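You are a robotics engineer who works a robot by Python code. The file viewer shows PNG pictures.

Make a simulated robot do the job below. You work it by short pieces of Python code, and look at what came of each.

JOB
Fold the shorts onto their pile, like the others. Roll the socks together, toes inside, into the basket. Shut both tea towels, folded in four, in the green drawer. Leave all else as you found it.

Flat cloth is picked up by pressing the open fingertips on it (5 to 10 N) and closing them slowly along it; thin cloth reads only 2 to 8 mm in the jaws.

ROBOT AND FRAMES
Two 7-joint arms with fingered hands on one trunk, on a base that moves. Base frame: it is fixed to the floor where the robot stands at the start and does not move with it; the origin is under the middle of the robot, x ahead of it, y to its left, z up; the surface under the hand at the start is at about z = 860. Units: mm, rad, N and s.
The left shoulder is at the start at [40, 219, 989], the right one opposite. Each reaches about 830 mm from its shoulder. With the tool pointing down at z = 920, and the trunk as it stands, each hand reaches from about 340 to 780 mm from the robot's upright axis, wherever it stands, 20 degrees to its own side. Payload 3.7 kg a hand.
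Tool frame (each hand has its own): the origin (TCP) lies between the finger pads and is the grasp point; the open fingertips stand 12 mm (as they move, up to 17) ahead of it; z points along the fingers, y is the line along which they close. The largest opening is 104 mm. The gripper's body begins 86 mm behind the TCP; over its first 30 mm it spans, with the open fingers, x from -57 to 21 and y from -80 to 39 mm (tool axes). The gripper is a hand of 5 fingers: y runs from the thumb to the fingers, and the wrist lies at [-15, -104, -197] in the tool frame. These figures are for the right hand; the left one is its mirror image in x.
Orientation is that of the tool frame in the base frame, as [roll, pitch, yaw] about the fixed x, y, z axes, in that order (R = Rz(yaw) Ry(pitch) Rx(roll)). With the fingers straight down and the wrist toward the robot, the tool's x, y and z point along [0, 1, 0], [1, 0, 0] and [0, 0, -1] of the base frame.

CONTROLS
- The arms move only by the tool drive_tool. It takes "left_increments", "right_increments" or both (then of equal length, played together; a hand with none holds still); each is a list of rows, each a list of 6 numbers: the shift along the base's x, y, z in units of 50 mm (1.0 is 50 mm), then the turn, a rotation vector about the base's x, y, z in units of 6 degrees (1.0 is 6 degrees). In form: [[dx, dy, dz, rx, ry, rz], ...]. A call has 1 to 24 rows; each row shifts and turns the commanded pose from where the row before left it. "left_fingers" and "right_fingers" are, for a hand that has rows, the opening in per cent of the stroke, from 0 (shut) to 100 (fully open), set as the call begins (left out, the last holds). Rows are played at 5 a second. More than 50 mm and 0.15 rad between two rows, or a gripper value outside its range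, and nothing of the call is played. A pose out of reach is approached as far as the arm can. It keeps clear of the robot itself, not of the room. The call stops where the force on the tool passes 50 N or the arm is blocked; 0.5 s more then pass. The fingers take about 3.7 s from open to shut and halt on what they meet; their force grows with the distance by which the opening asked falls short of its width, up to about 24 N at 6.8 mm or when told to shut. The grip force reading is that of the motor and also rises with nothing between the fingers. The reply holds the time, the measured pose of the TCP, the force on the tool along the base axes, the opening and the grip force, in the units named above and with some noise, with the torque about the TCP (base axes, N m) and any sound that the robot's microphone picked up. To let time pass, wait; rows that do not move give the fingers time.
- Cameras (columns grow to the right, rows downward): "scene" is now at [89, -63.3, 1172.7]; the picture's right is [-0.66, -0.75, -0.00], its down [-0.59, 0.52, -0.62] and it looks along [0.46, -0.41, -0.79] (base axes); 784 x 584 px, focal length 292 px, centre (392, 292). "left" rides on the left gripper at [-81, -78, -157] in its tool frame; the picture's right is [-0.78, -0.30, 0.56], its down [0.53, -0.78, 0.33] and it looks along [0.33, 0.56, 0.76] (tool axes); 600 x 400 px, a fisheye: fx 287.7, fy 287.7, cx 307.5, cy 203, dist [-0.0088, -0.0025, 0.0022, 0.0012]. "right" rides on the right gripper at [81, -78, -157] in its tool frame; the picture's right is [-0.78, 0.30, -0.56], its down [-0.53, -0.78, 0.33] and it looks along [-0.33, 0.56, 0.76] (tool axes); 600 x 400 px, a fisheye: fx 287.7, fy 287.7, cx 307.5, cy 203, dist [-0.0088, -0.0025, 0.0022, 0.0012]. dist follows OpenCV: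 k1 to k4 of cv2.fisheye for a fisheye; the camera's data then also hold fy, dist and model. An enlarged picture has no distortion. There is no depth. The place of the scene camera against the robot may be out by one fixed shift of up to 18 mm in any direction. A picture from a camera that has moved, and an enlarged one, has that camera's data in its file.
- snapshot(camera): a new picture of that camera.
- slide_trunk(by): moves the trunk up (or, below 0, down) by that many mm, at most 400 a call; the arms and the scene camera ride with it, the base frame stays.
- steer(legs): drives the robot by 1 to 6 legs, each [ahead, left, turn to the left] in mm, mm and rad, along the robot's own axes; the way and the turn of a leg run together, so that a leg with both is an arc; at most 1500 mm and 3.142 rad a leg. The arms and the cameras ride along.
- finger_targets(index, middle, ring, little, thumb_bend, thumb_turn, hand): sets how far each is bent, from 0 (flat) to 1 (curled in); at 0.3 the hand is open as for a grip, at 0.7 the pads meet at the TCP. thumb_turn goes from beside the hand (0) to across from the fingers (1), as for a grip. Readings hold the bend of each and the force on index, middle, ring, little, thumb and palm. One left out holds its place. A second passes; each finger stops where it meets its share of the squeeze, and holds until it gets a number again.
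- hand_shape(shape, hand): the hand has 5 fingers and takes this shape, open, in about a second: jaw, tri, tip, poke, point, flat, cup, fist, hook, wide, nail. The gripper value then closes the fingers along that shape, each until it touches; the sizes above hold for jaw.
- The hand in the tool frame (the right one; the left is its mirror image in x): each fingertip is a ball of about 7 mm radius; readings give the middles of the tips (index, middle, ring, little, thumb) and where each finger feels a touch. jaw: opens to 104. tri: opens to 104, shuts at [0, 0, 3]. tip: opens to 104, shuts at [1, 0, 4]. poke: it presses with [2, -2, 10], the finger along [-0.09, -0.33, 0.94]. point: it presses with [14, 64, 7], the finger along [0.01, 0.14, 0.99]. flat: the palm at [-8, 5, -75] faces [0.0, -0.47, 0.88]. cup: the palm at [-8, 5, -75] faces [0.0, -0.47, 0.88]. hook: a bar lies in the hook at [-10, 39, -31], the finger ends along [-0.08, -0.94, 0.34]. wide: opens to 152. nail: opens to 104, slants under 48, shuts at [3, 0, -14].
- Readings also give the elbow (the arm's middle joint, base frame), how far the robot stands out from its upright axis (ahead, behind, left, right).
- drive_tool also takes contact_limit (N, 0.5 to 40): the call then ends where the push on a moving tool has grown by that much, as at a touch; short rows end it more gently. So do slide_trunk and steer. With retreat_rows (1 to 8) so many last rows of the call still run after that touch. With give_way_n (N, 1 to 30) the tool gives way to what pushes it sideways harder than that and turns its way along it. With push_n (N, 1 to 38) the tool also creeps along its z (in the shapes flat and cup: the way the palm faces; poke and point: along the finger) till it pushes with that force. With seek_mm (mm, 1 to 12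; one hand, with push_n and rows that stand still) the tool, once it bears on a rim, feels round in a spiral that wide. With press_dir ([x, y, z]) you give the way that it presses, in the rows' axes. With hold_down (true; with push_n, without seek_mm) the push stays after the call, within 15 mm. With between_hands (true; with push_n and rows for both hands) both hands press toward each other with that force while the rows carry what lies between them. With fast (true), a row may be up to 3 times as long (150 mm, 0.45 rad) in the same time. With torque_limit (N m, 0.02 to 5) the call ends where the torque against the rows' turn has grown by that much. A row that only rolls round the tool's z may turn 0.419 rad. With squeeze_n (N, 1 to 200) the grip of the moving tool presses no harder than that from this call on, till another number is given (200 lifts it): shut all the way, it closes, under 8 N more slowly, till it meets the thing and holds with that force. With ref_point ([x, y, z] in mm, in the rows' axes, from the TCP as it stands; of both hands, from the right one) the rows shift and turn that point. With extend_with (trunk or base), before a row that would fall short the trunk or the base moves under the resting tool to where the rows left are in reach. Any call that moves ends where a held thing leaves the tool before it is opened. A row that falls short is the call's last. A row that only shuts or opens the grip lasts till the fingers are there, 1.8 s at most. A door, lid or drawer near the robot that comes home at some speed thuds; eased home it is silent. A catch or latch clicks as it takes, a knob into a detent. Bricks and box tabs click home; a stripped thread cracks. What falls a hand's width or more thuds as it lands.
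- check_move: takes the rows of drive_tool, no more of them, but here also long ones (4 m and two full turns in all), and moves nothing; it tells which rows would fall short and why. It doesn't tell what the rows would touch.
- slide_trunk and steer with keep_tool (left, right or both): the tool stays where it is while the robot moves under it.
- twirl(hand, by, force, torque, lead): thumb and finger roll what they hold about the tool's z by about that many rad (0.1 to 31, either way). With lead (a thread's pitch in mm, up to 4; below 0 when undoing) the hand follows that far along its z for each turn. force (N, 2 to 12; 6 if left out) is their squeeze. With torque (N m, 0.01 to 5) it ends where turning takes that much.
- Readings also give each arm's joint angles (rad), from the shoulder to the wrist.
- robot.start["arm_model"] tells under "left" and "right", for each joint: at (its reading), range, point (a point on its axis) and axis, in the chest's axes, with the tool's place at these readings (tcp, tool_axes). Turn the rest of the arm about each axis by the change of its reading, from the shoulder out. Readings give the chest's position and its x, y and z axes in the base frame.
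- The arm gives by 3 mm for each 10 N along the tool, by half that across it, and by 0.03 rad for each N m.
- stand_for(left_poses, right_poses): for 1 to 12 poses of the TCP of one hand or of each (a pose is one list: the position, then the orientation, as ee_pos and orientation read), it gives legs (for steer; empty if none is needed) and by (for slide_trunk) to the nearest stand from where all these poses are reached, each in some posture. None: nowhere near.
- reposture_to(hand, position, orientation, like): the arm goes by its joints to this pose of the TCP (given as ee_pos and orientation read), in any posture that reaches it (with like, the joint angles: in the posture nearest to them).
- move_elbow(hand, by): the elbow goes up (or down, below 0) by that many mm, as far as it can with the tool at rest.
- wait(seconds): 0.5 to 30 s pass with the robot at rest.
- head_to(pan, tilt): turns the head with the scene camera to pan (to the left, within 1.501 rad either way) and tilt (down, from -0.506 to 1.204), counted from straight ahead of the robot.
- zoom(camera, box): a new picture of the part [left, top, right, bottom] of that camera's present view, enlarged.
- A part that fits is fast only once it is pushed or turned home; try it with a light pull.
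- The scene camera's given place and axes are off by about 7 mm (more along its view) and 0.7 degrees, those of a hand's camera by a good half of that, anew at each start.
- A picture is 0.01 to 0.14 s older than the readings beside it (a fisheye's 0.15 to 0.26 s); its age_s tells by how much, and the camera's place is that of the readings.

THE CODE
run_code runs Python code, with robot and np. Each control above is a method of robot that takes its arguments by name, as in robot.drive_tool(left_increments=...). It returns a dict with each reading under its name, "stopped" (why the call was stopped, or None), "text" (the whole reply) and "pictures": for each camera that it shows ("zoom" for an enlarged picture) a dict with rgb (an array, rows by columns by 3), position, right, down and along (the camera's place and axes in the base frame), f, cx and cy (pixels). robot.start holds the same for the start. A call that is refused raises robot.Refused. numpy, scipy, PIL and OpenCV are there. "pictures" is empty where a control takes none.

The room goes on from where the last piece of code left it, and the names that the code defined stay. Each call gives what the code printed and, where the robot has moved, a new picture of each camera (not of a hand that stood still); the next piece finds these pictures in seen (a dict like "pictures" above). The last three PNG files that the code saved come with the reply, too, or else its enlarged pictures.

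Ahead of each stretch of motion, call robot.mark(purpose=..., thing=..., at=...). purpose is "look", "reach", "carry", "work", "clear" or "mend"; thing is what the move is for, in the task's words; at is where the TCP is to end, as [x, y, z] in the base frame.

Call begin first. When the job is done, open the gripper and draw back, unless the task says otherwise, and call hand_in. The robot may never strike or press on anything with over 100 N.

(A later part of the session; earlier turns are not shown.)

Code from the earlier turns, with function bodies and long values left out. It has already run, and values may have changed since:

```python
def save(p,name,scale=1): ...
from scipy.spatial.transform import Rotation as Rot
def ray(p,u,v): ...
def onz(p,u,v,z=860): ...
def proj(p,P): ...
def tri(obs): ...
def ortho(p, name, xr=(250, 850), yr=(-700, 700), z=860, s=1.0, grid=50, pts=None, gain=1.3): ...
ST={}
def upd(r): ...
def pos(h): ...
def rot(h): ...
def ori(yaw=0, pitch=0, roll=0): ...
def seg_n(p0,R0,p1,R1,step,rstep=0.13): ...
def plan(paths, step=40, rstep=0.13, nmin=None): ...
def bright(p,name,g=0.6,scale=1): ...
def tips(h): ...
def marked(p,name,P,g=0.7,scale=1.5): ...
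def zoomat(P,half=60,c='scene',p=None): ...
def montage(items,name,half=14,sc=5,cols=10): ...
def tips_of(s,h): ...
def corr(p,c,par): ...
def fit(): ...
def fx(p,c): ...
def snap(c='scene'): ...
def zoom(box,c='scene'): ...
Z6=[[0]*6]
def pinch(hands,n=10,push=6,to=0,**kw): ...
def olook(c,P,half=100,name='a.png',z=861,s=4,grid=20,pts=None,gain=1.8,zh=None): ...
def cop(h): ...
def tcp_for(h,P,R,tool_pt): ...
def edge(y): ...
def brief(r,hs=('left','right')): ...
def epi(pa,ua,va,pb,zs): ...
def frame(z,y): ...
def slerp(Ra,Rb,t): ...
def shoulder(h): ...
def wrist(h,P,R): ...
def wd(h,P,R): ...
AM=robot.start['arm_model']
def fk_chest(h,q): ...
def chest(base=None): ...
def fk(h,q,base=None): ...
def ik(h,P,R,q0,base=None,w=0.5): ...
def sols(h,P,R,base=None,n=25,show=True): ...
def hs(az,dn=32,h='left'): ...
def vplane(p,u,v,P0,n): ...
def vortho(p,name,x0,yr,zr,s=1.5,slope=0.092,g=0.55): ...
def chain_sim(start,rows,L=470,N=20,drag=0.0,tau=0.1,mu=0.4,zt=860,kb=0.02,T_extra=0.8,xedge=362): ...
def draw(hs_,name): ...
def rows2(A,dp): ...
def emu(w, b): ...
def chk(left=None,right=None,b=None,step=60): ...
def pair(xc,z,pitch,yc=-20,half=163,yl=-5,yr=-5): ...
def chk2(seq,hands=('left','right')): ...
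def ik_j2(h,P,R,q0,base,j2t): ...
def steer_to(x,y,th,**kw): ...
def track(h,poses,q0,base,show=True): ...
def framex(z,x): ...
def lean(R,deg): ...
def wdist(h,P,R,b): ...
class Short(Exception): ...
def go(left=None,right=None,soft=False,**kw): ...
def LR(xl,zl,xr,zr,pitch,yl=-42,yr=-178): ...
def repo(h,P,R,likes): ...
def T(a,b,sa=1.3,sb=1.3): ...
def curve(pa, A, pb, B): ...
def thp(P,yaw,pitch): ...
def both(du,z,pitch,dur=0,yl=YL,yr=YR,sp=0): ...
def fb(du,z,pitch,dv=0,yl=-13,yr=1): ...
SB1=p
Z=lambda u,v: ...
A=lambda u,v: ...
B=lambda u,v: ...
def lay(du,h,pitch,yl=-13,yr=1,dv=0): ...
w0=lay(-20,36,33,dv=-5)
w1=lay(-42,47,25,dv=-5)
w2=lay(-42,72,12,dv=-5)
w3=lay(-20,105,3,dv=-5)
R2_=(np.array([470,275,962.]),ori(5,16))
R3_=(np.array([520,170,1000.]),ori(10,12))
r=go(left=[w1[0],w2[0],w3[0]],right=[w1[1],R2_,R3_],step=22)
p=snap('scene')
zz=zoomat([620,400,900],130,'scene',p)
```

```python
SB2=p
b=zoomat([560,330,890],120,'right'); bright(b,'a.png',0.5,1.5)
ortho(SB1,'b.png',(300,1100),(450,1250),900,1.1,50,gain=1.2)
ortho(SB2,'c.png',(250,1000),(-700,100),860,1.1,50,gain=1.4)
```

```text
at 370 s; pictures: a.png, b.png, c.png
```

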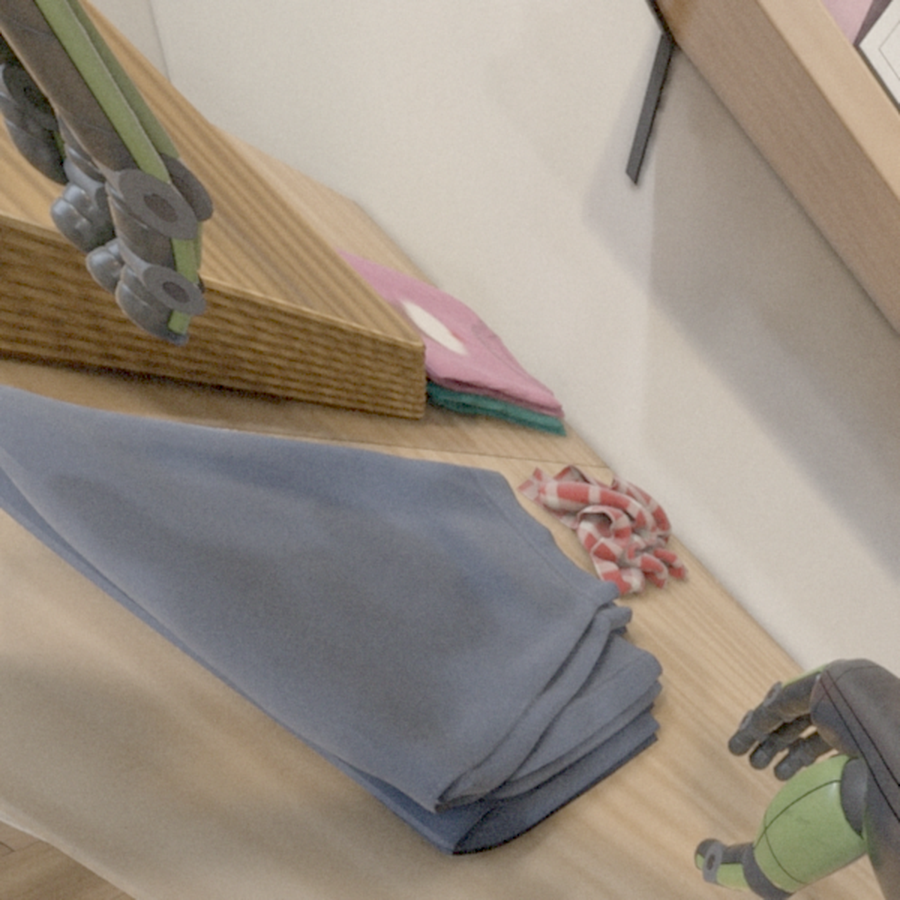

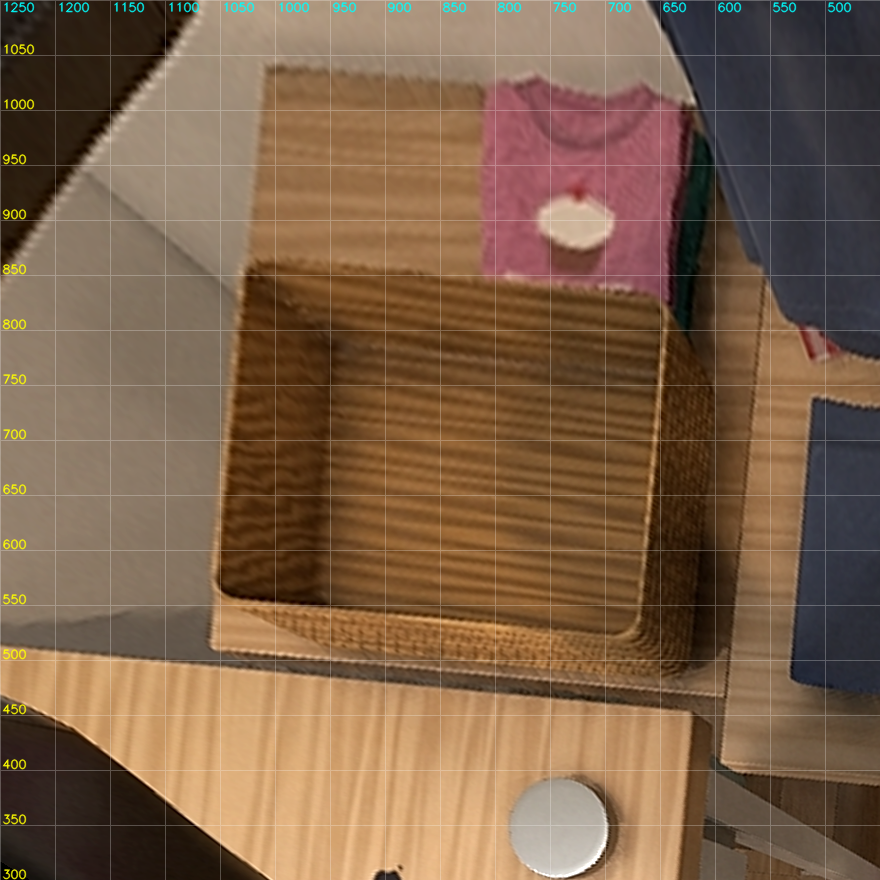

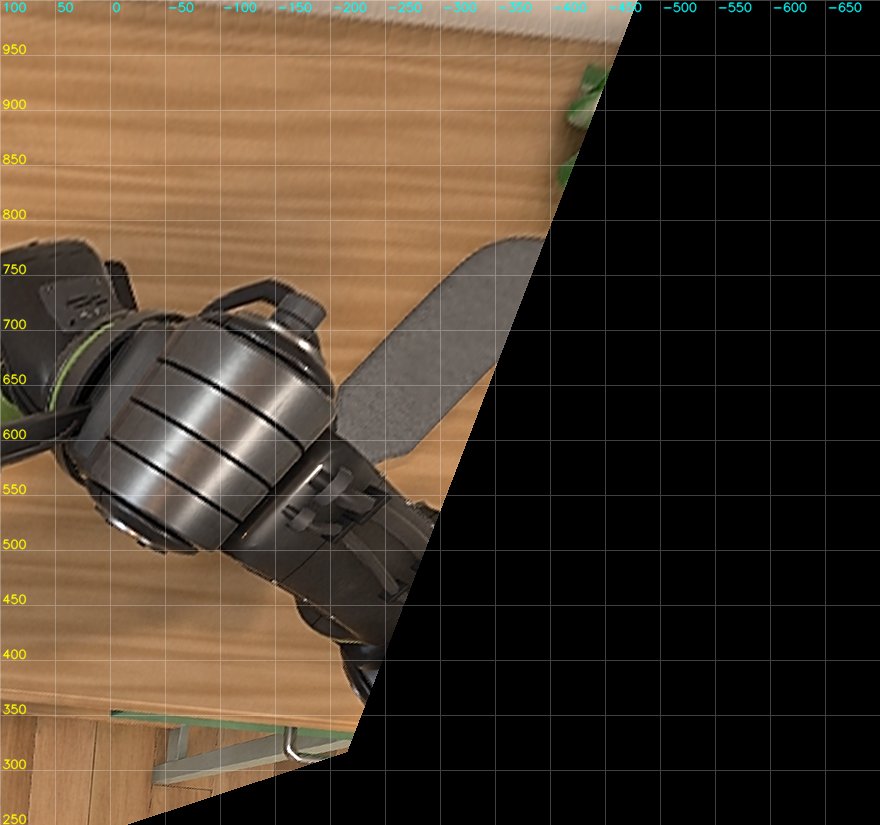

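```python
robot.mark(purpose='reach',thing='socks',at=[590,-245,990])
r=steer_to(65,-385,-0.095)
upd(robot.head_to(pan=0.0,tilt=0.95))
p=snap('scene'); SK0=p
zz=zoomat([570,-390,860],190,'scene',p)
ortho([p,zz],'o.png',(280,980),(-700,-80),861,1.5,50,gain=1.5)
```

```text
base [61.9, -387.0, -0.097] None
at 376 s; pictures: scene, right, left, o.png
```

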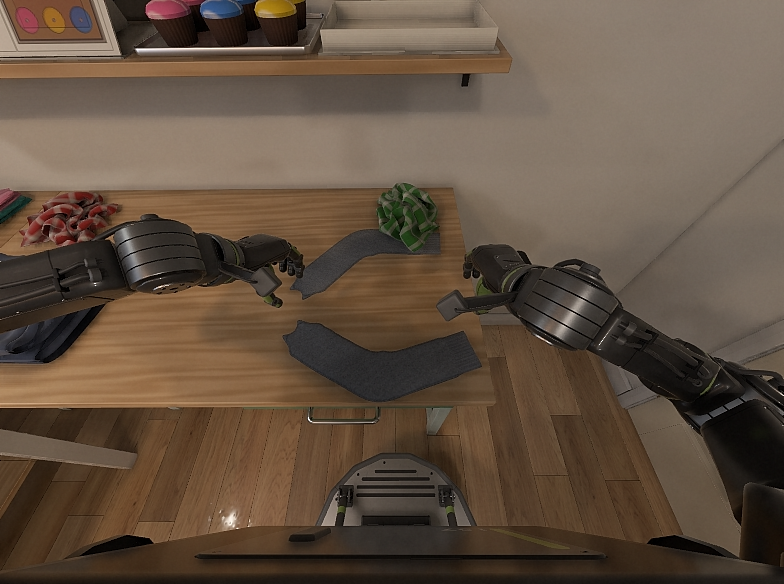

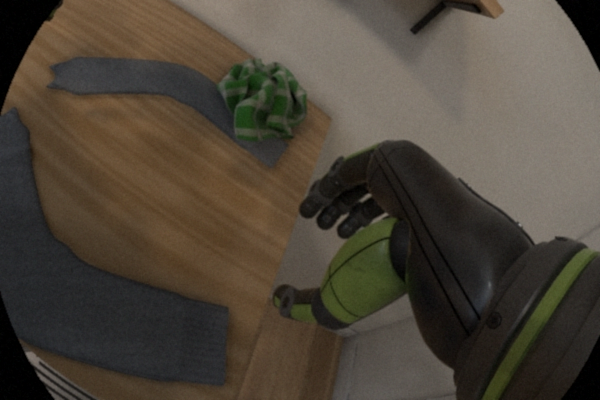

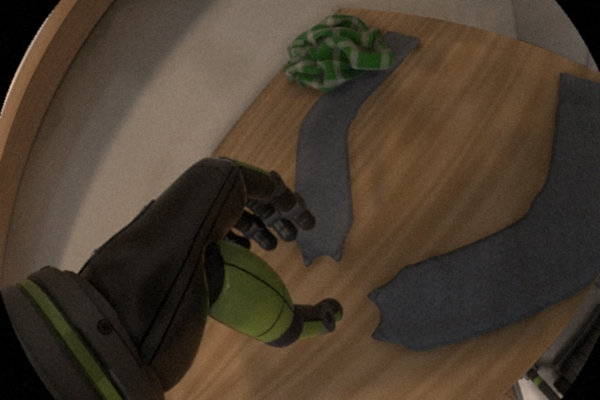

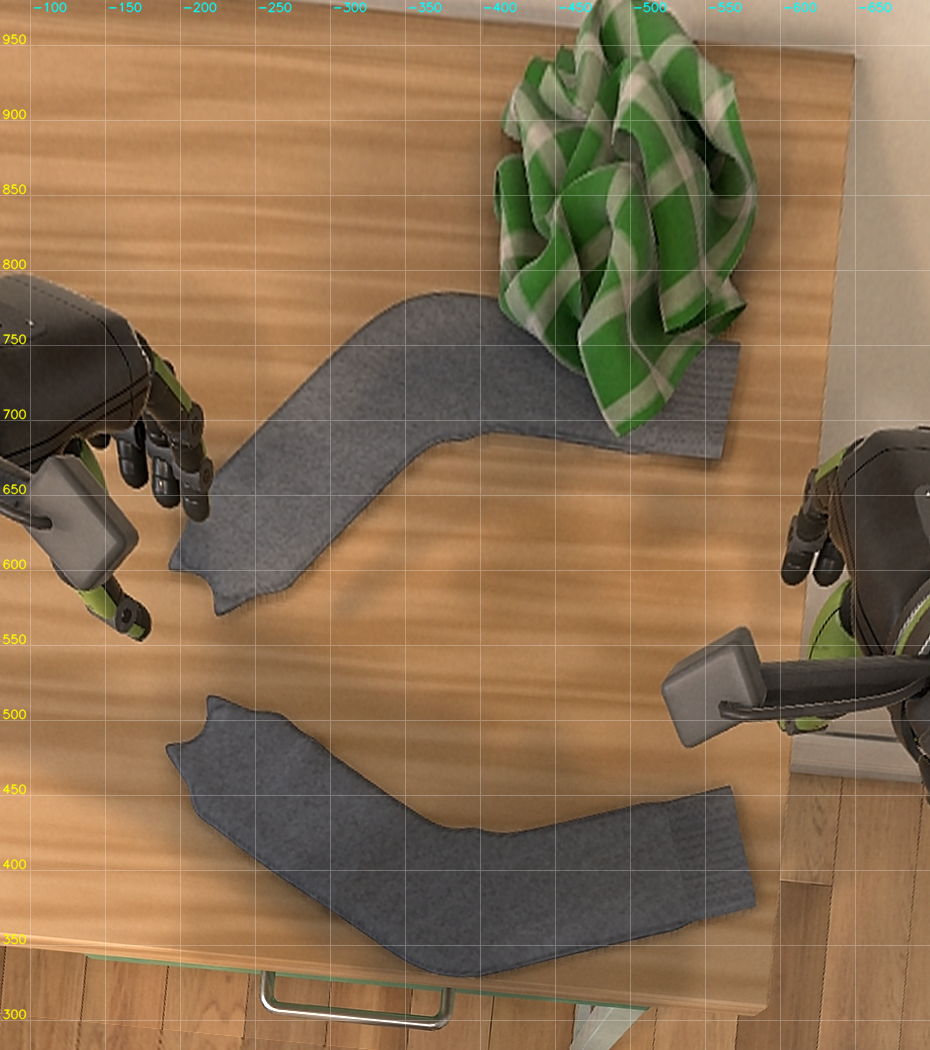

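```python
for h in ('left','right'): print(h,[ (j['range']) for j in robot.start['arm_model'][h]['joints']] if 'joints' in robot.start['arm_model'][h] else robot.start['arm_model'][h])
print(ST['right_joint angles'],ST['left_joint angles'],pos('left'),pos('right'))
```

```text
left {'at': [1.88321, -0.04206, -1.34705, 1.2706, 1.1856, -1.68651, 1.25838], 'range': [[-1.15192, 2.96706], [-0.40143, 2.56563], [-2.56563, 2.56563], [0.03491, 2.51327], [-2.86234, 2.86234], [-2.00713, 2.00713], [-3.00197, 3.00197]], 'point': [[39.7, 153.0, 0.2], [39.7, 221.5, 0.1], [130.2, 217.6, 29.3], [339.1, 188.9, 101.6], [374.7, 105.6, 132.8], [410.2, -82.1, 189.1], [443.1, -82.3, 145.0]], 'axis': [[0.0, -1.0, 0.0024], [-0.3077, 0.0023, 0.9515], [-0.9506, 0.0413, -0.3075], [0.2911, -0.2239, -0.9301], [-0.1787, 0.9424, -0.2828], [-0.7616, -0.3144, -0.5666], [-0.5981, 0.0046, 0.8014]], 'slides': [False, False, False, False, False, False, False], 'tcp': [513.8, -98.3, -8.5], 'tool_axes': [[-0.0033, 1.0, -0.0082], [1.0, 0.0032, -0.0047], [-0.0046, -0.0082, -1.0]]}
right {'at': [0.6737, 2.29074, -0.78313, 2.19824, 1.97885, -0.64787, 0.10367], 'range': [[-1.15192, 2.96706], [-0.40143, 2.56563], [-2.56563, 2.56563], [0.03491, 2.51327], [-2.86234, 2.86234], [-2.00713, 2.00713], [-3.00197, 3.00197]], 'point': [[39.7, -148.3, 1.0], [39.7, -216.8, 1.1], [0.6, -288.2, 50.3], [-73.1, -464.2, 165.7], [20.4, -475.8, 148.1], [211.1, -463.0, 92.4], [244.0, -462.9, 48.3]], 'axis': [[0.0, -1.0, 0.0024], [-0.7814, -0.0015, -0.624], [-0.4114, -0.7506, 0.517], [0.2188, 0.4693, 0.8555], [0.9578, 0.0641, -0.2801], [0.0842, -0.9946, 0.0602], [0.598, 0.0021, -0.8015]], 'slides': [False, False, False, False, False, False, False], 'tcp': [314.6, -447.6, -105.4], 'tool_axes': [[-0.0013, 1.0, 0.0017], [1.0, 0.0013, -0.0048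], [-0.0048, 0.0017, -1.0]]}
[0.677, 0.702, -0.838, 2.48, 0.333, -1.749, 1.038] [1.395, 1.155, -1.517, 2.3, 0.892, -1.093, 0.963] [ 508.5 -235.2  989.6] [ 458.8 -557.9  999.2]
at 376 s; pictures: none, as the robot has not moved
```

```python
def dvec(a): return np.array([np.cos(np.radians(a)),np.sin(np.radians(a)),0.])
def interp(ws,step=60,rs=0.25):
    out=[ws[0]]
    for (P0,R0),(P1,R1) in zip(ws[:-1],ws[1:]):
        n=int(max(1,np.ceil(np.linalg.norm(np.array(P1)-P0)/step),np.ceil((R1*R0.inv()).magnitude()/rs)))
        for k in range(1,n+1): out.append((np.array(P0)+(np.array(P1)-P0)*k/n,Rot.from_rotvec((R1*R0.inv()).as_rotvec()*k/n)*R0))
    return out
def trk(h,ws,base,q0=None,show=True):
    q=np.array(ST[h+'_joint angles'] if q0 is None else q0); lo,hi=np.array(AM[h]['range']).T
    for i,w in enumerate(ws):
        seg=interp([ws[i-1],w])[1:] if i else [w]
        qs=track(h,seg,q,base,False); q=qs[-1]
        err=max(np.linalg.norm(fk(h,x,base)[0]-s[0])+200*(fk(h,x,base)[1]*s[1].inv()).magnitude() for x,s in zip(qs,seg))
        pts=fk(h,q,base)[2]
        if show: print(h[0],np.round(w[0]),q.round(2),'err',round(err),'marg',round(min(np.min(np.minimum(x-lo,hi-x)) for x in qs),2),'elb',pts[3].round())
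    return q
F=np.array([478,-240,866.]); d=dvec(-116)
seq=[(np.array([560,-330,1000.]),ori(-10,10)),(np.array([612,-235,872.]),ori(-59,0)),(np.array([560,-130,960.]),ori(-59,10)),(np.array([560,-230,1220.]),ori(-30,35)),
     (F+d*340+[0,0,350],ori(64,30)),(F+d*170+[0,0,180],ori(64,10)),(F+[0,0,10],ori(64,-10))]
for b in [(90,-200,-0.1),(60,-150,-0.3)]:
    print(b); trk('right',seq,b+(1217,))
```

```text
(90, -200, -0.1)
r [ 560. -330. 1000.] [ 1.32  0.59 -1.45  2.13  0.56 -1.64  1.52] err 0 marg 0.36 elb [ 357. -606. 1154.]
r [ 612. -235.  872.] [ 1.36 -0.08 -1.79  1.15  0.95 -1.7   2.24] err 0 marg 0.3 elb [ 418. -405. 1149.]
r [ 560. -130.  960.] [ 1.46 -0.4  -1.73  1.08  0.97 -2.01  2.33] err 6 marg 0.0 elb [ 403. -307. 1183.]
r [ 560. -230. 1220.] [ 2.4  -0.06 -1.93  1.84  1.26 -1.74  2.16] err 0 marg 0.02 elb [ 330. -405. 1445.]
r [ 329. -546. 1216.] [-0.07  1.14  0.94  2.02  2.38 -1.61 -0.55] err 30 marg 0.0 elb [  81. -714. 1101.]
r [ 403. -393. 1046.] [ 0.56  1.18 -0.4   2.36  1.68 -1.14 -0.27] err 0 marg 0.15 elb [ 162. -717. 1120.]
r [ 478. -240.  876.] [ 1.08  0.5  -1.41  1.88  1.07 -1.15  0.13] err 0 marg 0.18 elb [ 348. -579. 1084.]
(60, -150, -0.3)
r [ 560. -330. 1000.] [ 1.21  0.44 -1.28  1.88  0.53 -1.48  1.19] err 0 marg 0.53 elb [ 266. -563. 1120.]
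r [ 612. -235.  872.] [ 1.25 -0.28 -1.6   0.83  0.69 -1.61  1.9 ] err 0 marg 0.13 elb [ 337. -352. 1123.]
r [ 560. -130.  960.] [ 1.33 -0.4  -1.57  1.11  0.64 -1.95  2.09] err 30 marg 0.0 elb [ 340. -315. 1150.]
r [ 560. -230. 1220.] [ 2.24 -0.06 -1.83  1.73  1.03 -1.68  1.97] err 5 marg 0.0 elb [ 285. -407. 1409.]
r [ 329. -546. 1216.] [ 0.76  1.19 -0.08  1.69  2.36 -1.59 -0.79] err 0 marg 0.13 elb [  39. -678. 1146.]
r [ 403. -393. 1046.] [ 1.    0.99 -0.85  2.03  1.79 -1.19 -0.53] err 0 marg 0.49 elb [ 116. -663. 1129.]
r [ 478. -240.  876.] [ 1.13  0.34 -1.42  1.62  1.25 -1.12 -0.2 ] err 0 marg 0.5 elb [ 274. -534. 1091.]
at 376 s; pictures: none, as the robot has not moved
```

```python
for D,F in [(-50,np.array([470,-120,866.])),(-40,np.array([440,-150,866.]))]:
  d=dvec(D)
  seq=[(np.array([478,-240,872.]),ori(64,0)),(np.array([440,-330,1050.]),ori(64,20)),(np.array([450,-400,1220.]),ori(30,35)),
     (F+d*340+[0,0,350],ori(D,40)),(F+d*170+[0,0,180],ori(D,30)),(F+[0,0,15],ori(D,25))]
  for b in [(70,-200,-0.1),(70,-120,-0.3),(80,-60,-0.5)]:
    print(D,b); trk('right',seq,b+(1217,))
```

```text
-50 (70, -200, -0.1)
r [ 478. -240.  872.] [ 0.8   0.52 -1.12  1.87  1.   -1.11 -0.09] err 0 marg 0.65 elb [ 284. -582. 1028.]
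r [ 440. -330. 1050.] [ 0.89  1.06 -0.84  2.25  1.59 -0.87 -0.22] err 0 marg 0.27 elb [ 198. -702. 1124.]
r [ 450. -400. 1220.] [ 1.13  1.36 -0.6   2.46  1.29 -0.88  0.64] err 0 marg 0.05 elb [ 135. -733. 1200.]
r [ 689. -380. 1216.] [ 2.03  0.11 -1.97  1.36  0.82 -1.81  1.85] err 0 marg 0.05 elb [ 373. -464. 1351.]
r [ 579. -250. 1046.] [ 1.9  -0.21 -2.09  1.5   1.17 -1.89  2.39] err 0 marg 0.11 elb [ 388. -365. 1307.]
r [ 470. -120.  881.] [ 1.32 -0.4  -1.99  1.35  0.83 -2.01  2.54] err 46 marg 0.0 elb [ 374. -307. 1139.]
-50 (70, -120, -0.3)
r [ 478. -240.  872.] [ 0.83  0.46 -1.07  1.72  1.18 -1.15 -0.41] err 0 marg 0.79 elb [ 220. -523. 1028.]
r [ 440. -330. 1050.] [ 0.9   0.9  -0.78  1.98  1.8  -1.07 -0.58] err 0 marg 0.53 elb [ 139. -619. 1101.]
r [ 450. -400. 1220.] [ 1.01  1.14 -0.49  2.19  1.54 -0.91  0.16] err 0 marg 0.32 elb [  83. -649. 1159.]
r [ 689. -380. 1216.] [ 1.84  0.09 -1.7   1.25  0.51 -1.71  1.62] err 0 marg 0.28 elb [ 335. -438. 1299.]
r [ 579. -250. 1046.] [ 1.83 -0.16 -2.01  1.55  0.94 -1.85  2.25] err 0 marg 0.15 elb [ 353. -363. 1290.]
r [ 470. -120.  881.] [ 1.32 -0.4  -2.04  1.45  0.73 -2.01  2.47] err 24 marg 0.0 elb [ 347. -286. 1137.]
-50 (80, -60, -0.5)
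r [ 478. -240.  872.] [ 0.89  0.34 -1.08  1.55  1.3  -1.22 -0.67] err 0 marg 0.74 elb [ 182. -463. 1033.]
r [ 440. -330. 1050.] [ 1.03  0.71 -0.85  1.72  1.91 -1.23 -0.81] err 0 marg 0.77 elb [ 112. -547. 1100.]
r [ 450. -400. 1220.] [ 1.09  0.89 -0.55  1.93  1.67 -1.01 -0.16] err 0 marg 0.58 elb [  65. -572. 1137.]
r [ 689. -380. 1216.] [ 1.7  -0.04 -1.48  1.1   0.31 -1.55  1.43] err 0 marg 0.36 elb [ 301. -392. 1261.]
r [ 579. -250. 1046.] [ 1.71 -0.15 -1.88  1.55  0.7  -1.82  2.06] err 0 marg 0.18 elb [ 313. -360. 1256.]
r [ 470. -120.  881.] [ 1.27 -0.4  -2.04  1.52  0.57 -2.01  2.36] err 11 marg 0.0 elb [ 315. -275. 1124.]
-40 (70, -200, -0.1)
r [ 478. -240.  872.] [ 0.8   0.52 -1.12  1.87  1.   -1.11 -0.09] err 0 marg 0.65 elb [ 284. -582. 1028.]
r [ 440. -330. 1050.] [ 0.89  1.06 -0.84  2.25  1.59 -0.87 -0.22] err 0 marg 0.27 elb [ 198. -702. 1124.]
r [ 450. -400. 1220.] [ 1.13  1.36 -0.6   2.46  1.29 -0.88  0.64] err 0 marg 0.05 elb [ 135. -733. 1200.]
r [ 700. -369. 1216.] [ 1.94  0.21 -1.82  1.45  0.63 -1.74  1.73] err 0 marg 0.07 elb [ 377. -495. 1327.]
r [ 570. -259. 1046.] [ 1.92 -0.11 -2.08  1.72  1.04 -1.84  2.39] err 0 marg 0.17 elb [ 389. -398. 1318.]
r [ 440. -150.  881.] [ 1.41 -0.4  -2.12  1.58  0.92 -2.01  2.66] err 19 marg 0.0 elb [ 381. -309. 1162.]
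-40 (70, -120, -0.3)
r [ 478. -240.  872.] [ 0.83  0.46 -1.07  1.72  1.18 -1.15 -0.41] err 0 marg 0.79 elb [ 220. -523. 1028.]
r [ 440. -330. 1050.] [ 0.9   0.9  -0.78  1.98  1.8  -1.07 -0.58] err 0 marg 0.53 elb [ 139. -619. 1101.]
r [ 450. -400. 1220.] [ 1.01  1.14 -0.49  2.19  1.54 -0.91  0.16] err 0 marg 0.32 elb [  83. -649. 1159.]
r [ 700. -369. 1216.] [ 1.73  0.16 -1.52  1.34  0.36 -1.61  1.48] err 0 marg 0.31 elb [ 333. -460. 1268.]
r [ 570. -259. 1046.] [ 1.82 -0.02 -1.98  1.76  0.79 -1.81  2.2 ] err 0 marg 0.2 elb [ 347. -406. 1288.]
r [ 440. -150.  881.] [ 1.42 -0.39 -2.17  1.69  0.79 -2.01  2.61] err 0 marg 0.0 elb [ 354. -294. 1163.]
-40 (80, -60, -0.5)
r [ 478. -240.  872.] [ 0.89  0.34 -1.08  1.55  1.3  -1.22 -0.67] err 0 marg 0.74 elb [ 182. -463. 1033.]
r [ 440. -330. 1050.] [ 1.03  0.71 -0.85  1.72  1.91 -1.23 -0.81] err 0 marg 0.77 elb [ 112. -547. 1100.]
r [ 450. -400. 1220.] [ 1.09  0.89 -0.55  1.93  1.67 -1.01 -0.16] err 0 marg 0.58 elb [  65. -572. 1137.]
r [ 700. -369. 1216.] [ 1.64  0.02 -1.39  1.19  0.26 -1.42  1.34] err 0 marg 0.42 elb [ 295. -410. 1244.]
r [ 570. -259. 1046.] [ 1.64  0.01 -1.81  1.73  0.52 -1.77  1.94] err 0 marg 0.24 elb [ 297. -407. 1237.]
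r [ 440. -150.  881.] [ 1.33 -0.29 -2.12  1.79  0.52 -2.01  2.41] err 0 marg 0.0 elb [ 315. -313. 1138.]
at 376 s; pictures: none, as the robot has not moved
```

```python
RL=ori(-59,1); PL=np.array([622,-257,884.])
trk('left',[(pos('left'),rot('left')),(PL,RL)],(62,-387,-0.097,1217))
robot.mark(purpose='reach',thing='far sock (toe)',at=[622,-257,873])
r=go(left=[(PL+[-15,3,40],ori(-52,2)),(PL,RL)],step=25,lf=62)
print(tips('left').round())
olook('left',PL,110,'o.png',z=861,s=3.5,pts=tips('left'))
```

```text
l [ 508. -235.  990.] [ 1.28  1.14 -1.37  2.29  0.9  -1.14  0.92] err 0 marg 0.23 elb [ 295.   94. 1176.]
l [ 622. -257.  884.] [ 0.98  0.78 -1.1   1.48  1.4  -0.94 -0.41] err 0 marg 0.45 elb [ 345.   19. 1091.]
t 378.1 stopped: None
  left [622.1, -256.1, 884.6] y [ 0.51 -0.86  0.02] z [ 0.01 -0.02 -1.  ] F [0.1, -0.1, -0.2] w 63.8 gf 0.0 ff [0.1, 0.1, 0.0, 0.1, 0.0, 0.0] elb [360.9, 29.2, 1154.1]
  >> stops so far: 4, the hardest at 55 N
[[ 637. -293.  882.]
 [ 651. -283.  881.]
 [ 666. -277.  885.]
 [ 679. -271.  897.]
 [ 602. -223.  880.]]
at 378 s; pictures: scene, left, o.png
```

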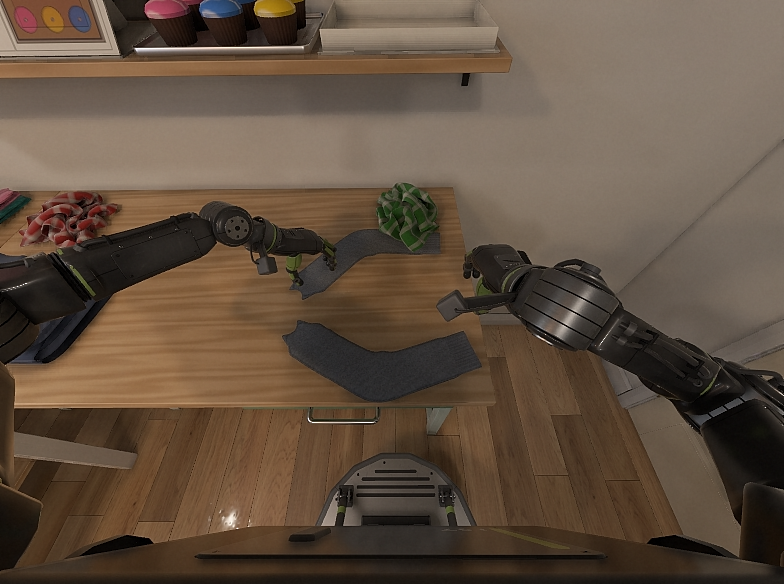

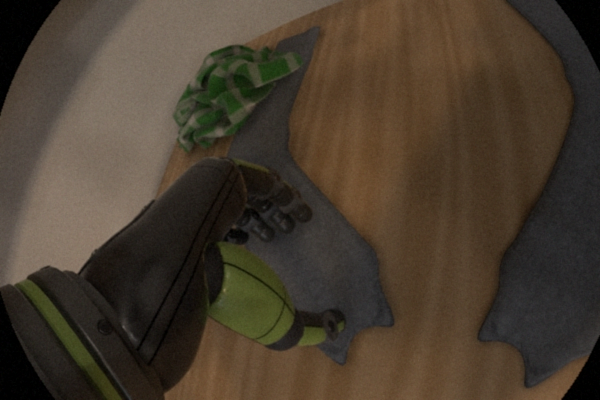

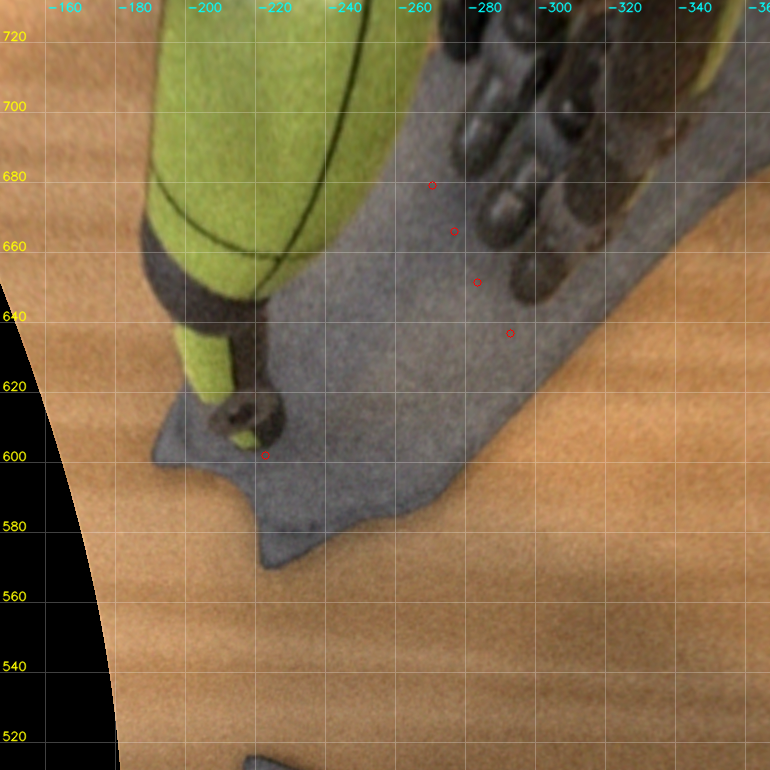

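```python
robot.mark(purpose='work',thing='far sock (pinch the toe)',at=[624,-262,872])
r=upd(robot.drive_tool(left_increments=[[0.03,-0.06,-0.1,0,0,0],[0.02,-0.05,-0.09,0,0,0]]+Z6*3,push_n=7)); brief(r,('left',))
r=pinch(['left'],n=13,push=7)
print(ST['left_fingertips'])
a=zoomat(pos('left'),90,'left'); bright(a,'a.png',0.5,1.2); b=zoomat(pos('left'),60,'right'); bright(b,'b.png',0.5,1.2)
```

```text
t 379.6 stopped: None
  left [625.4, -262.9, 870.8] y [ 0.51 -0.86  0.02] z [ 0.01 -0.01 -1.  ] F [-0.6, 0.7, 7.9] w 67.1 gf 1.0 ff [0.0, 0.0, 0.0, 0.0, 0.0, 0.1] elb [366.1, 20.1, 1147.0]
  >> left_mean force: [-0.45, 0.68, 7.03]
  >> right_mean force: [-0.38, -0.03, 0.2]
  >> stops so far: 4, the hardest at 55 N
t 382.9 stopped: None
  left [626.3, -262.5, 871.0] y [ 0.51 -0.86  0.03] z [ 0.02 -0.02 -1.  ] F [1.0, 0.0, 7.7] w 5.9 gf 24.0 ff [0.1, 0.0, 0.0, 0.0, 0.0, 0.0] elb [365.1, 22.0, 1145.1]
  >> left_mean force: [0.24, -0.3, 6.96]
  >> right_mean force: [-0.17, 0.06, 0.28]
  >> stops so far: 4, the hardest at 55 N
[[-9.6, 12.4, 5.1], [11.0, 10.3, 4.2], [28.5, 4.3, -0.1], [42.7, 5.7, -12.2], [-4.3, -4.2, 0.3]]
at 383 s; pictures: scene, left, a.png, b.png
```

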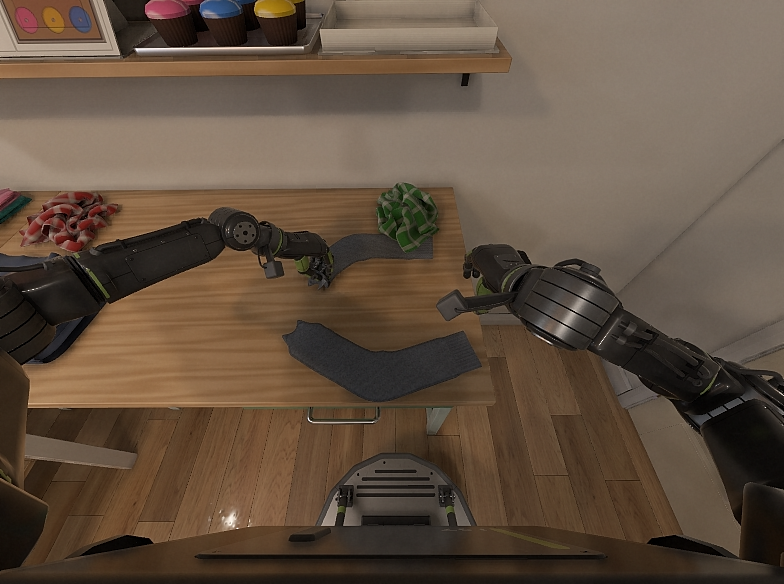

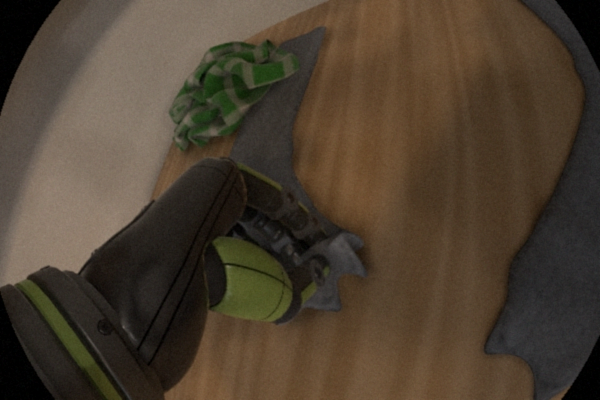

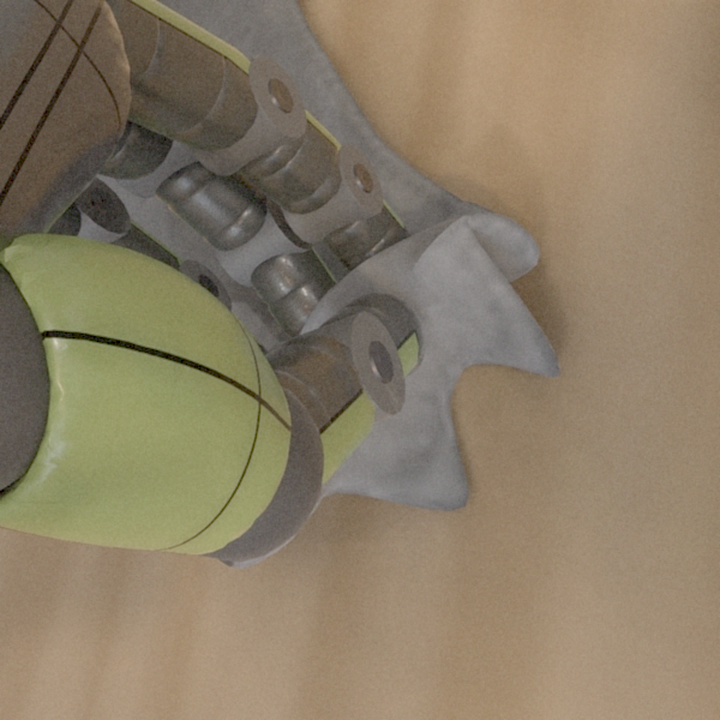

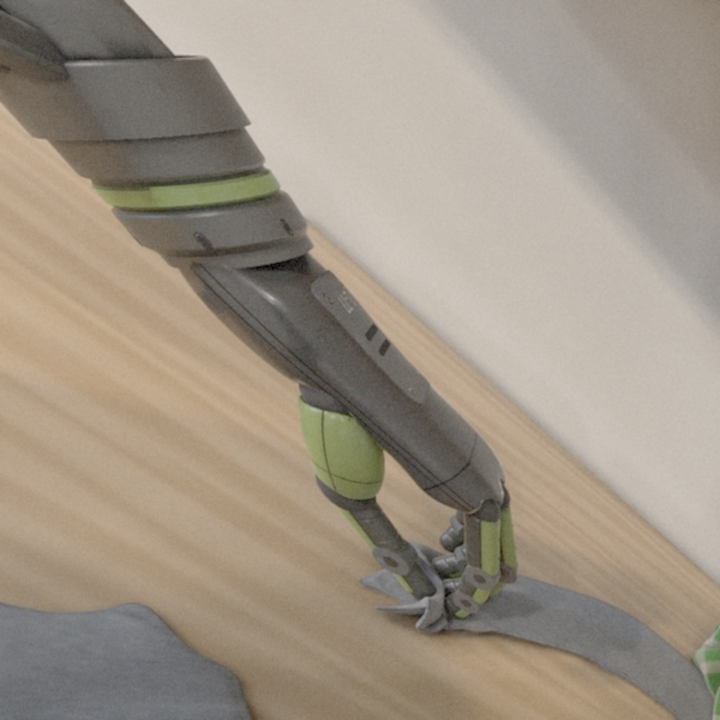

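```python
D=-25; d=dvec(D); F=np.array([440,-100,866.])
b=(20,-160,-0.2,1217)
seqL=[(np.array([600,-90,930.]),ori(-65,5)),(np.array([690,-200,1100.]),ori(-45,35)),(F+d*305+[0,0,345],ori(D,50)),(F+d*160+[0,0,170],ori(D,30)),(F+[0,0,12],ori(D,10))]
trk('left',seqL,b)
seqR=[(np.array([400,-380,1000.]),ori(4,12)),(np.array([470,-255,872.]),ori(64,0)),(np.array([440,-330,1050.]),ori(64,20)),(np.array([480,-400,1220.]),ori(30,40)),(F+d*305+[0,0,345],ori(D,50)),(F+d*160+[0,0,170],ori(D,30)),(F+[0,0,12],ori(D,10))]
trk('right',seqR,b)
```

```text
l [600. -90. 930.] [ 1.14  0.85 -1.25  1.52  1.56 -0.86 -0.41] err 0 marg 1.0 elb [ 350.  229. 1129.]
l [ 690. -200. 1100.] [ 1.1   0.59 -0.88  1.53  0.93 -0.7   0.2 ] err 0 marg 0.95 elb [ 379.  160. 1104.]
l [ 716. -229. 1211.] [ 1.17  0.39 -0.82  1.58  0.18 -0.89  0.77] err 0 marg 0.79 elb [ 399.   99. 1112.]
l [ 585. -168. 1036.] [ 0.92  0.71 -1.01  2.07  0.25 -1.15  0.99] err 0 marg 0.44 elb [ 344.  197. 1073.]
l [ 440. -100.  878.] [ 0.55  0.9  -1.1   2.31  0.17 -1.22  1.09] err 0 marg 0.2 elb [ 265.  259. 1041.]
r [ 400. -380. 1000.] [ 0.92  0.96 -1.05  2.44  0.56 -1.38  1.06] err 0 marg 0.07 elb [ 124. -658. 1107.]
r [ 470. -255.  872.] [ 0.99  0.5  -1.24  1.63  1.27 -1.   -0.34] err 0 marg 0.19 elb [ 228. -561. 1065.]
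r [ 440. -330. 1050.] [ 0.96  0.86 -0.83  1.93  1.71 -1.02 -0.49] err 0 marg 0.58 elb [ 153. -643. 1103.]
r [ 480. -400. 1220.] [ 1.05  1.04 -0.6   2.12  1.28 -0.82  0.28] err 0 marg 0.39 elb [ 116. -673. 1147.]
r [ 716. -229. 1211.] [ 1.54 -0.14 -1.36  1.05 -0.06 -1.42  1.39] err 0 marg 0.26 elb [ 334. -378. 1212.]
r [ 585. -168. 1036.] [ 1.38 -0.12 -1.57  1.44  0.22 -1.78  1.67] err 0 marg 0.23 elb [ 328. -384. 1159.]
r [ 440. -100.  878.] [ 1.12 -0.22 -1.73  1.53  0.39 -1.86  1.95] err 0 marg 0.15 elb [ 301. -348. 1082.]
at 383 s; pictures: none, as the robot has not moved
```

```python
robot.mark(purpose='carry',thing='far sock',at=[600,-90,935])
r=go(left=[(pos('left')+[2,5,20],ori(-59,4)),(pos('left')+[15,20,70],ori(-59,12))],step=15)
r=steer_to(20,-160,-0.2)
print(pos('left'),pos('right'))
p=snap('scene'); ortho(p,'o.png',(280,980),(-700,100),861,1.2,50,gain=1.5)
b=zoomat([640,-130,890],70,'right'); bright(b,'b.png',0.5,1.2)
```

```text
t 385.3 stopped: None
  left [638.6, -241.7, 935.9] y [ 0.5  -0.84  0.2 ] z [ 0.1  -0.17 -0.98] F [0.1, 0.1, 0.1] w 3.3 gf 24.0 ff [0.1, 0.1, 0.0, 0.1, 0.0, 0.0] elb [338.9, 51.9, 1154.1]
  >> stops so far: 4, the hardest at 55 N
base [20.9, -161.5, -0.193] None
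[608.2 -73.4 936. ] [ 396.6 -369.7  999.7]
at 388 s; pictures: scene, right, left, o.png, b.png
```

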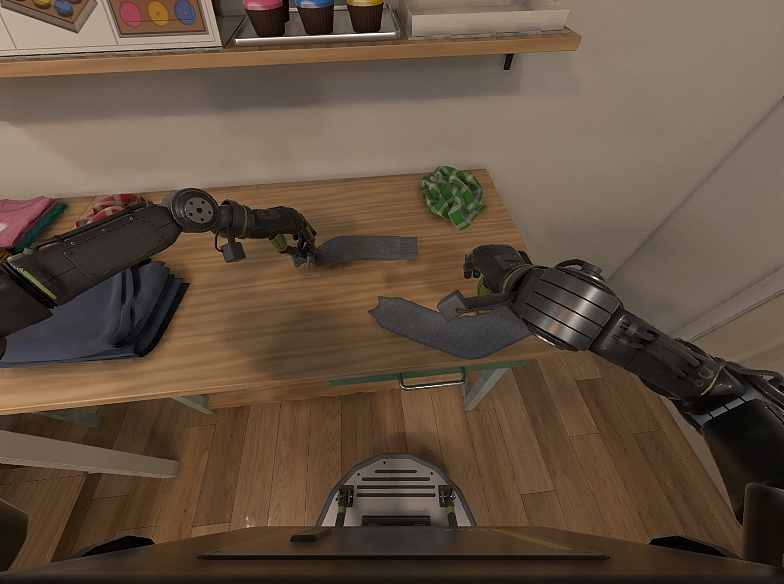

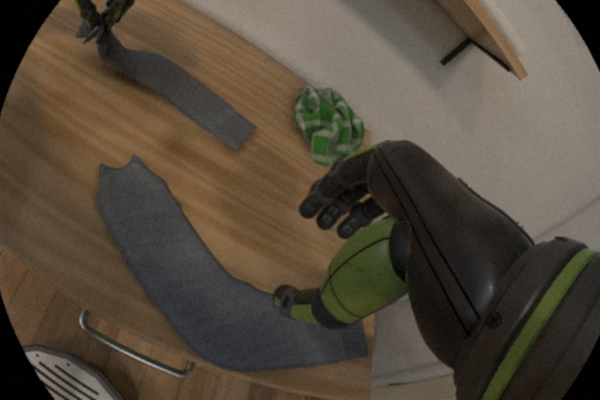

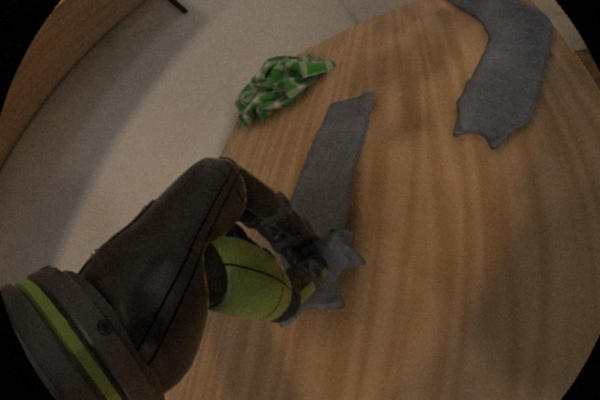

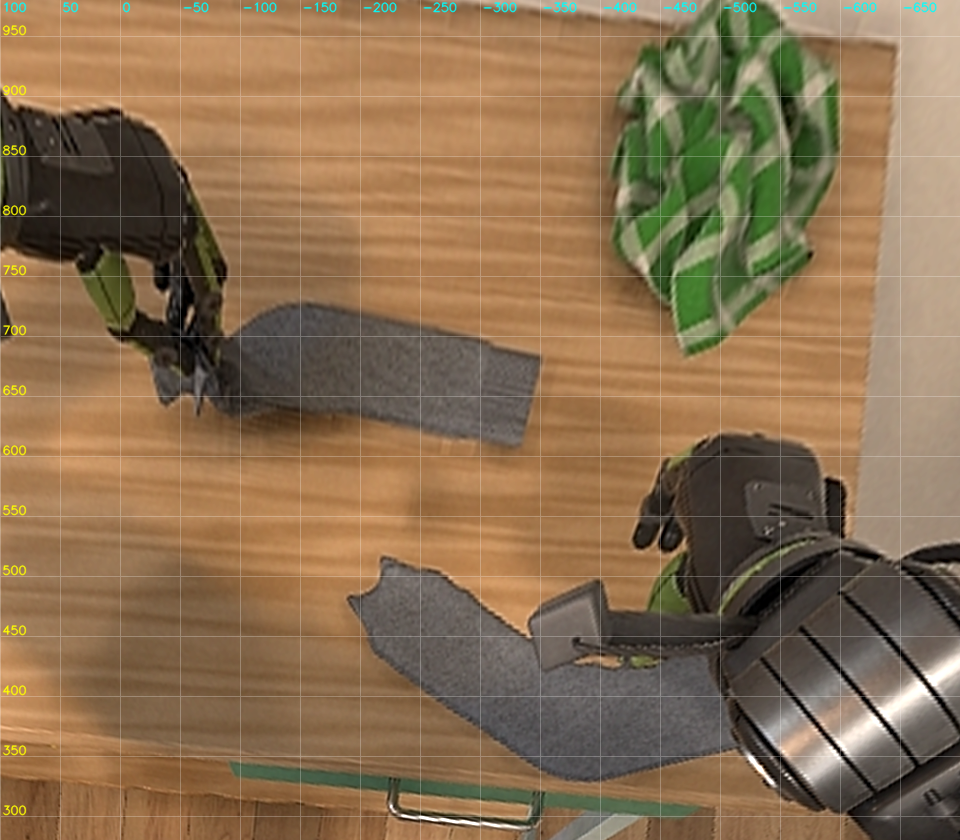

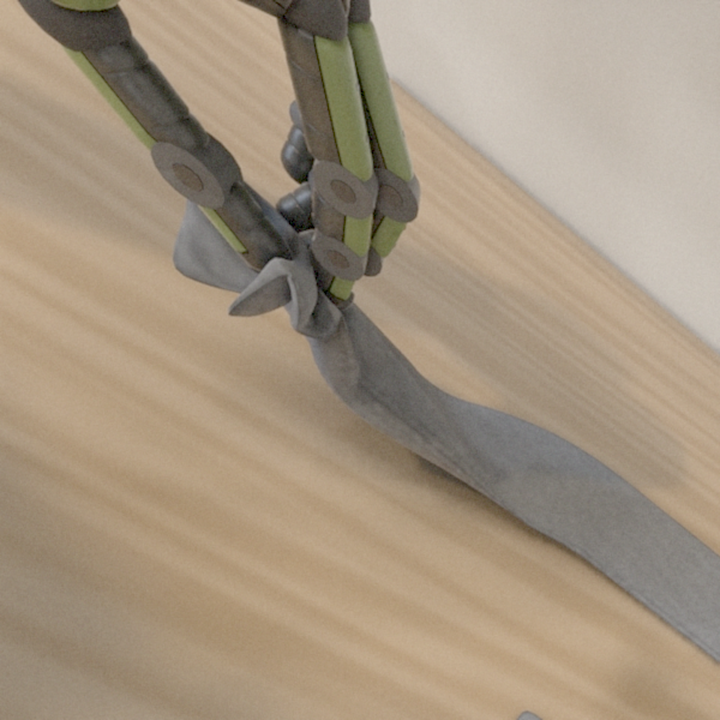

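```python
D=-25; d=dvec(D); F=np.array([440,-100,866.])
PR=np.array([466,-259,886.]); RR=ori(64,0)
HS=(F+d*292+[0,0,352],ori(D,50))
robot.mark(purpose='carry',thing='far sock',at=HS[0].round().tolist())
r=go(left=[(np.array([650,-150,1030.]),ori(-58,24)),(np.array([685,-210,1130.]),ori(-40,40)),HS],
     right=[(np.array([430,-320,970.]),ori(30,8)),(np.array([458,-272,925.]),ori(55,2)),(PR,RR)],step=18,rf=62)
print(tips('right').round())
olook('right',PR,110,'o.png',z=861,s=3.5,pts=tips('right'))
p=snap('scene'); zz=zoomat([700,-230,1030],90,'scene',p); bright(zz,'a.png',0.55,1.2)
```

```text
t 392.6 stopped: None
  left [704.7, -224.8, 1219.4] y [ 0.58 -0.27  0.76] z [ 0.69 -0.33 -0.64] F [0.5, -0.6, 0.6] w 2.0 gf 24.3 ff [0.0, 0.1, 0.1, 0.0, 0.0, 0.0] elb [403.9, 132.0, 1155.8]
  right [465.9, -259.6, 885.5] y [0.44 0.9  0.  ] z [-0.  0. -1.] F [-0.2, 0.4, 0.1] w 63.1 gf 0.0 ff [0.0, 0.0, 0.0, 0.0, 0.0, 0.0] elb [217.9, -557.0, 1041.0]
  >> stops so far: 4, the hardest at 55 N
[[ 477. -222.  882.]
 [ 493. -229.  882.]
 [ 509. -236.  886.]
 [ 523. -241.  898.]
 [ 449. -297.  882.]]
at 393 s; pictures: scene, right, left, o.png, a.png
```

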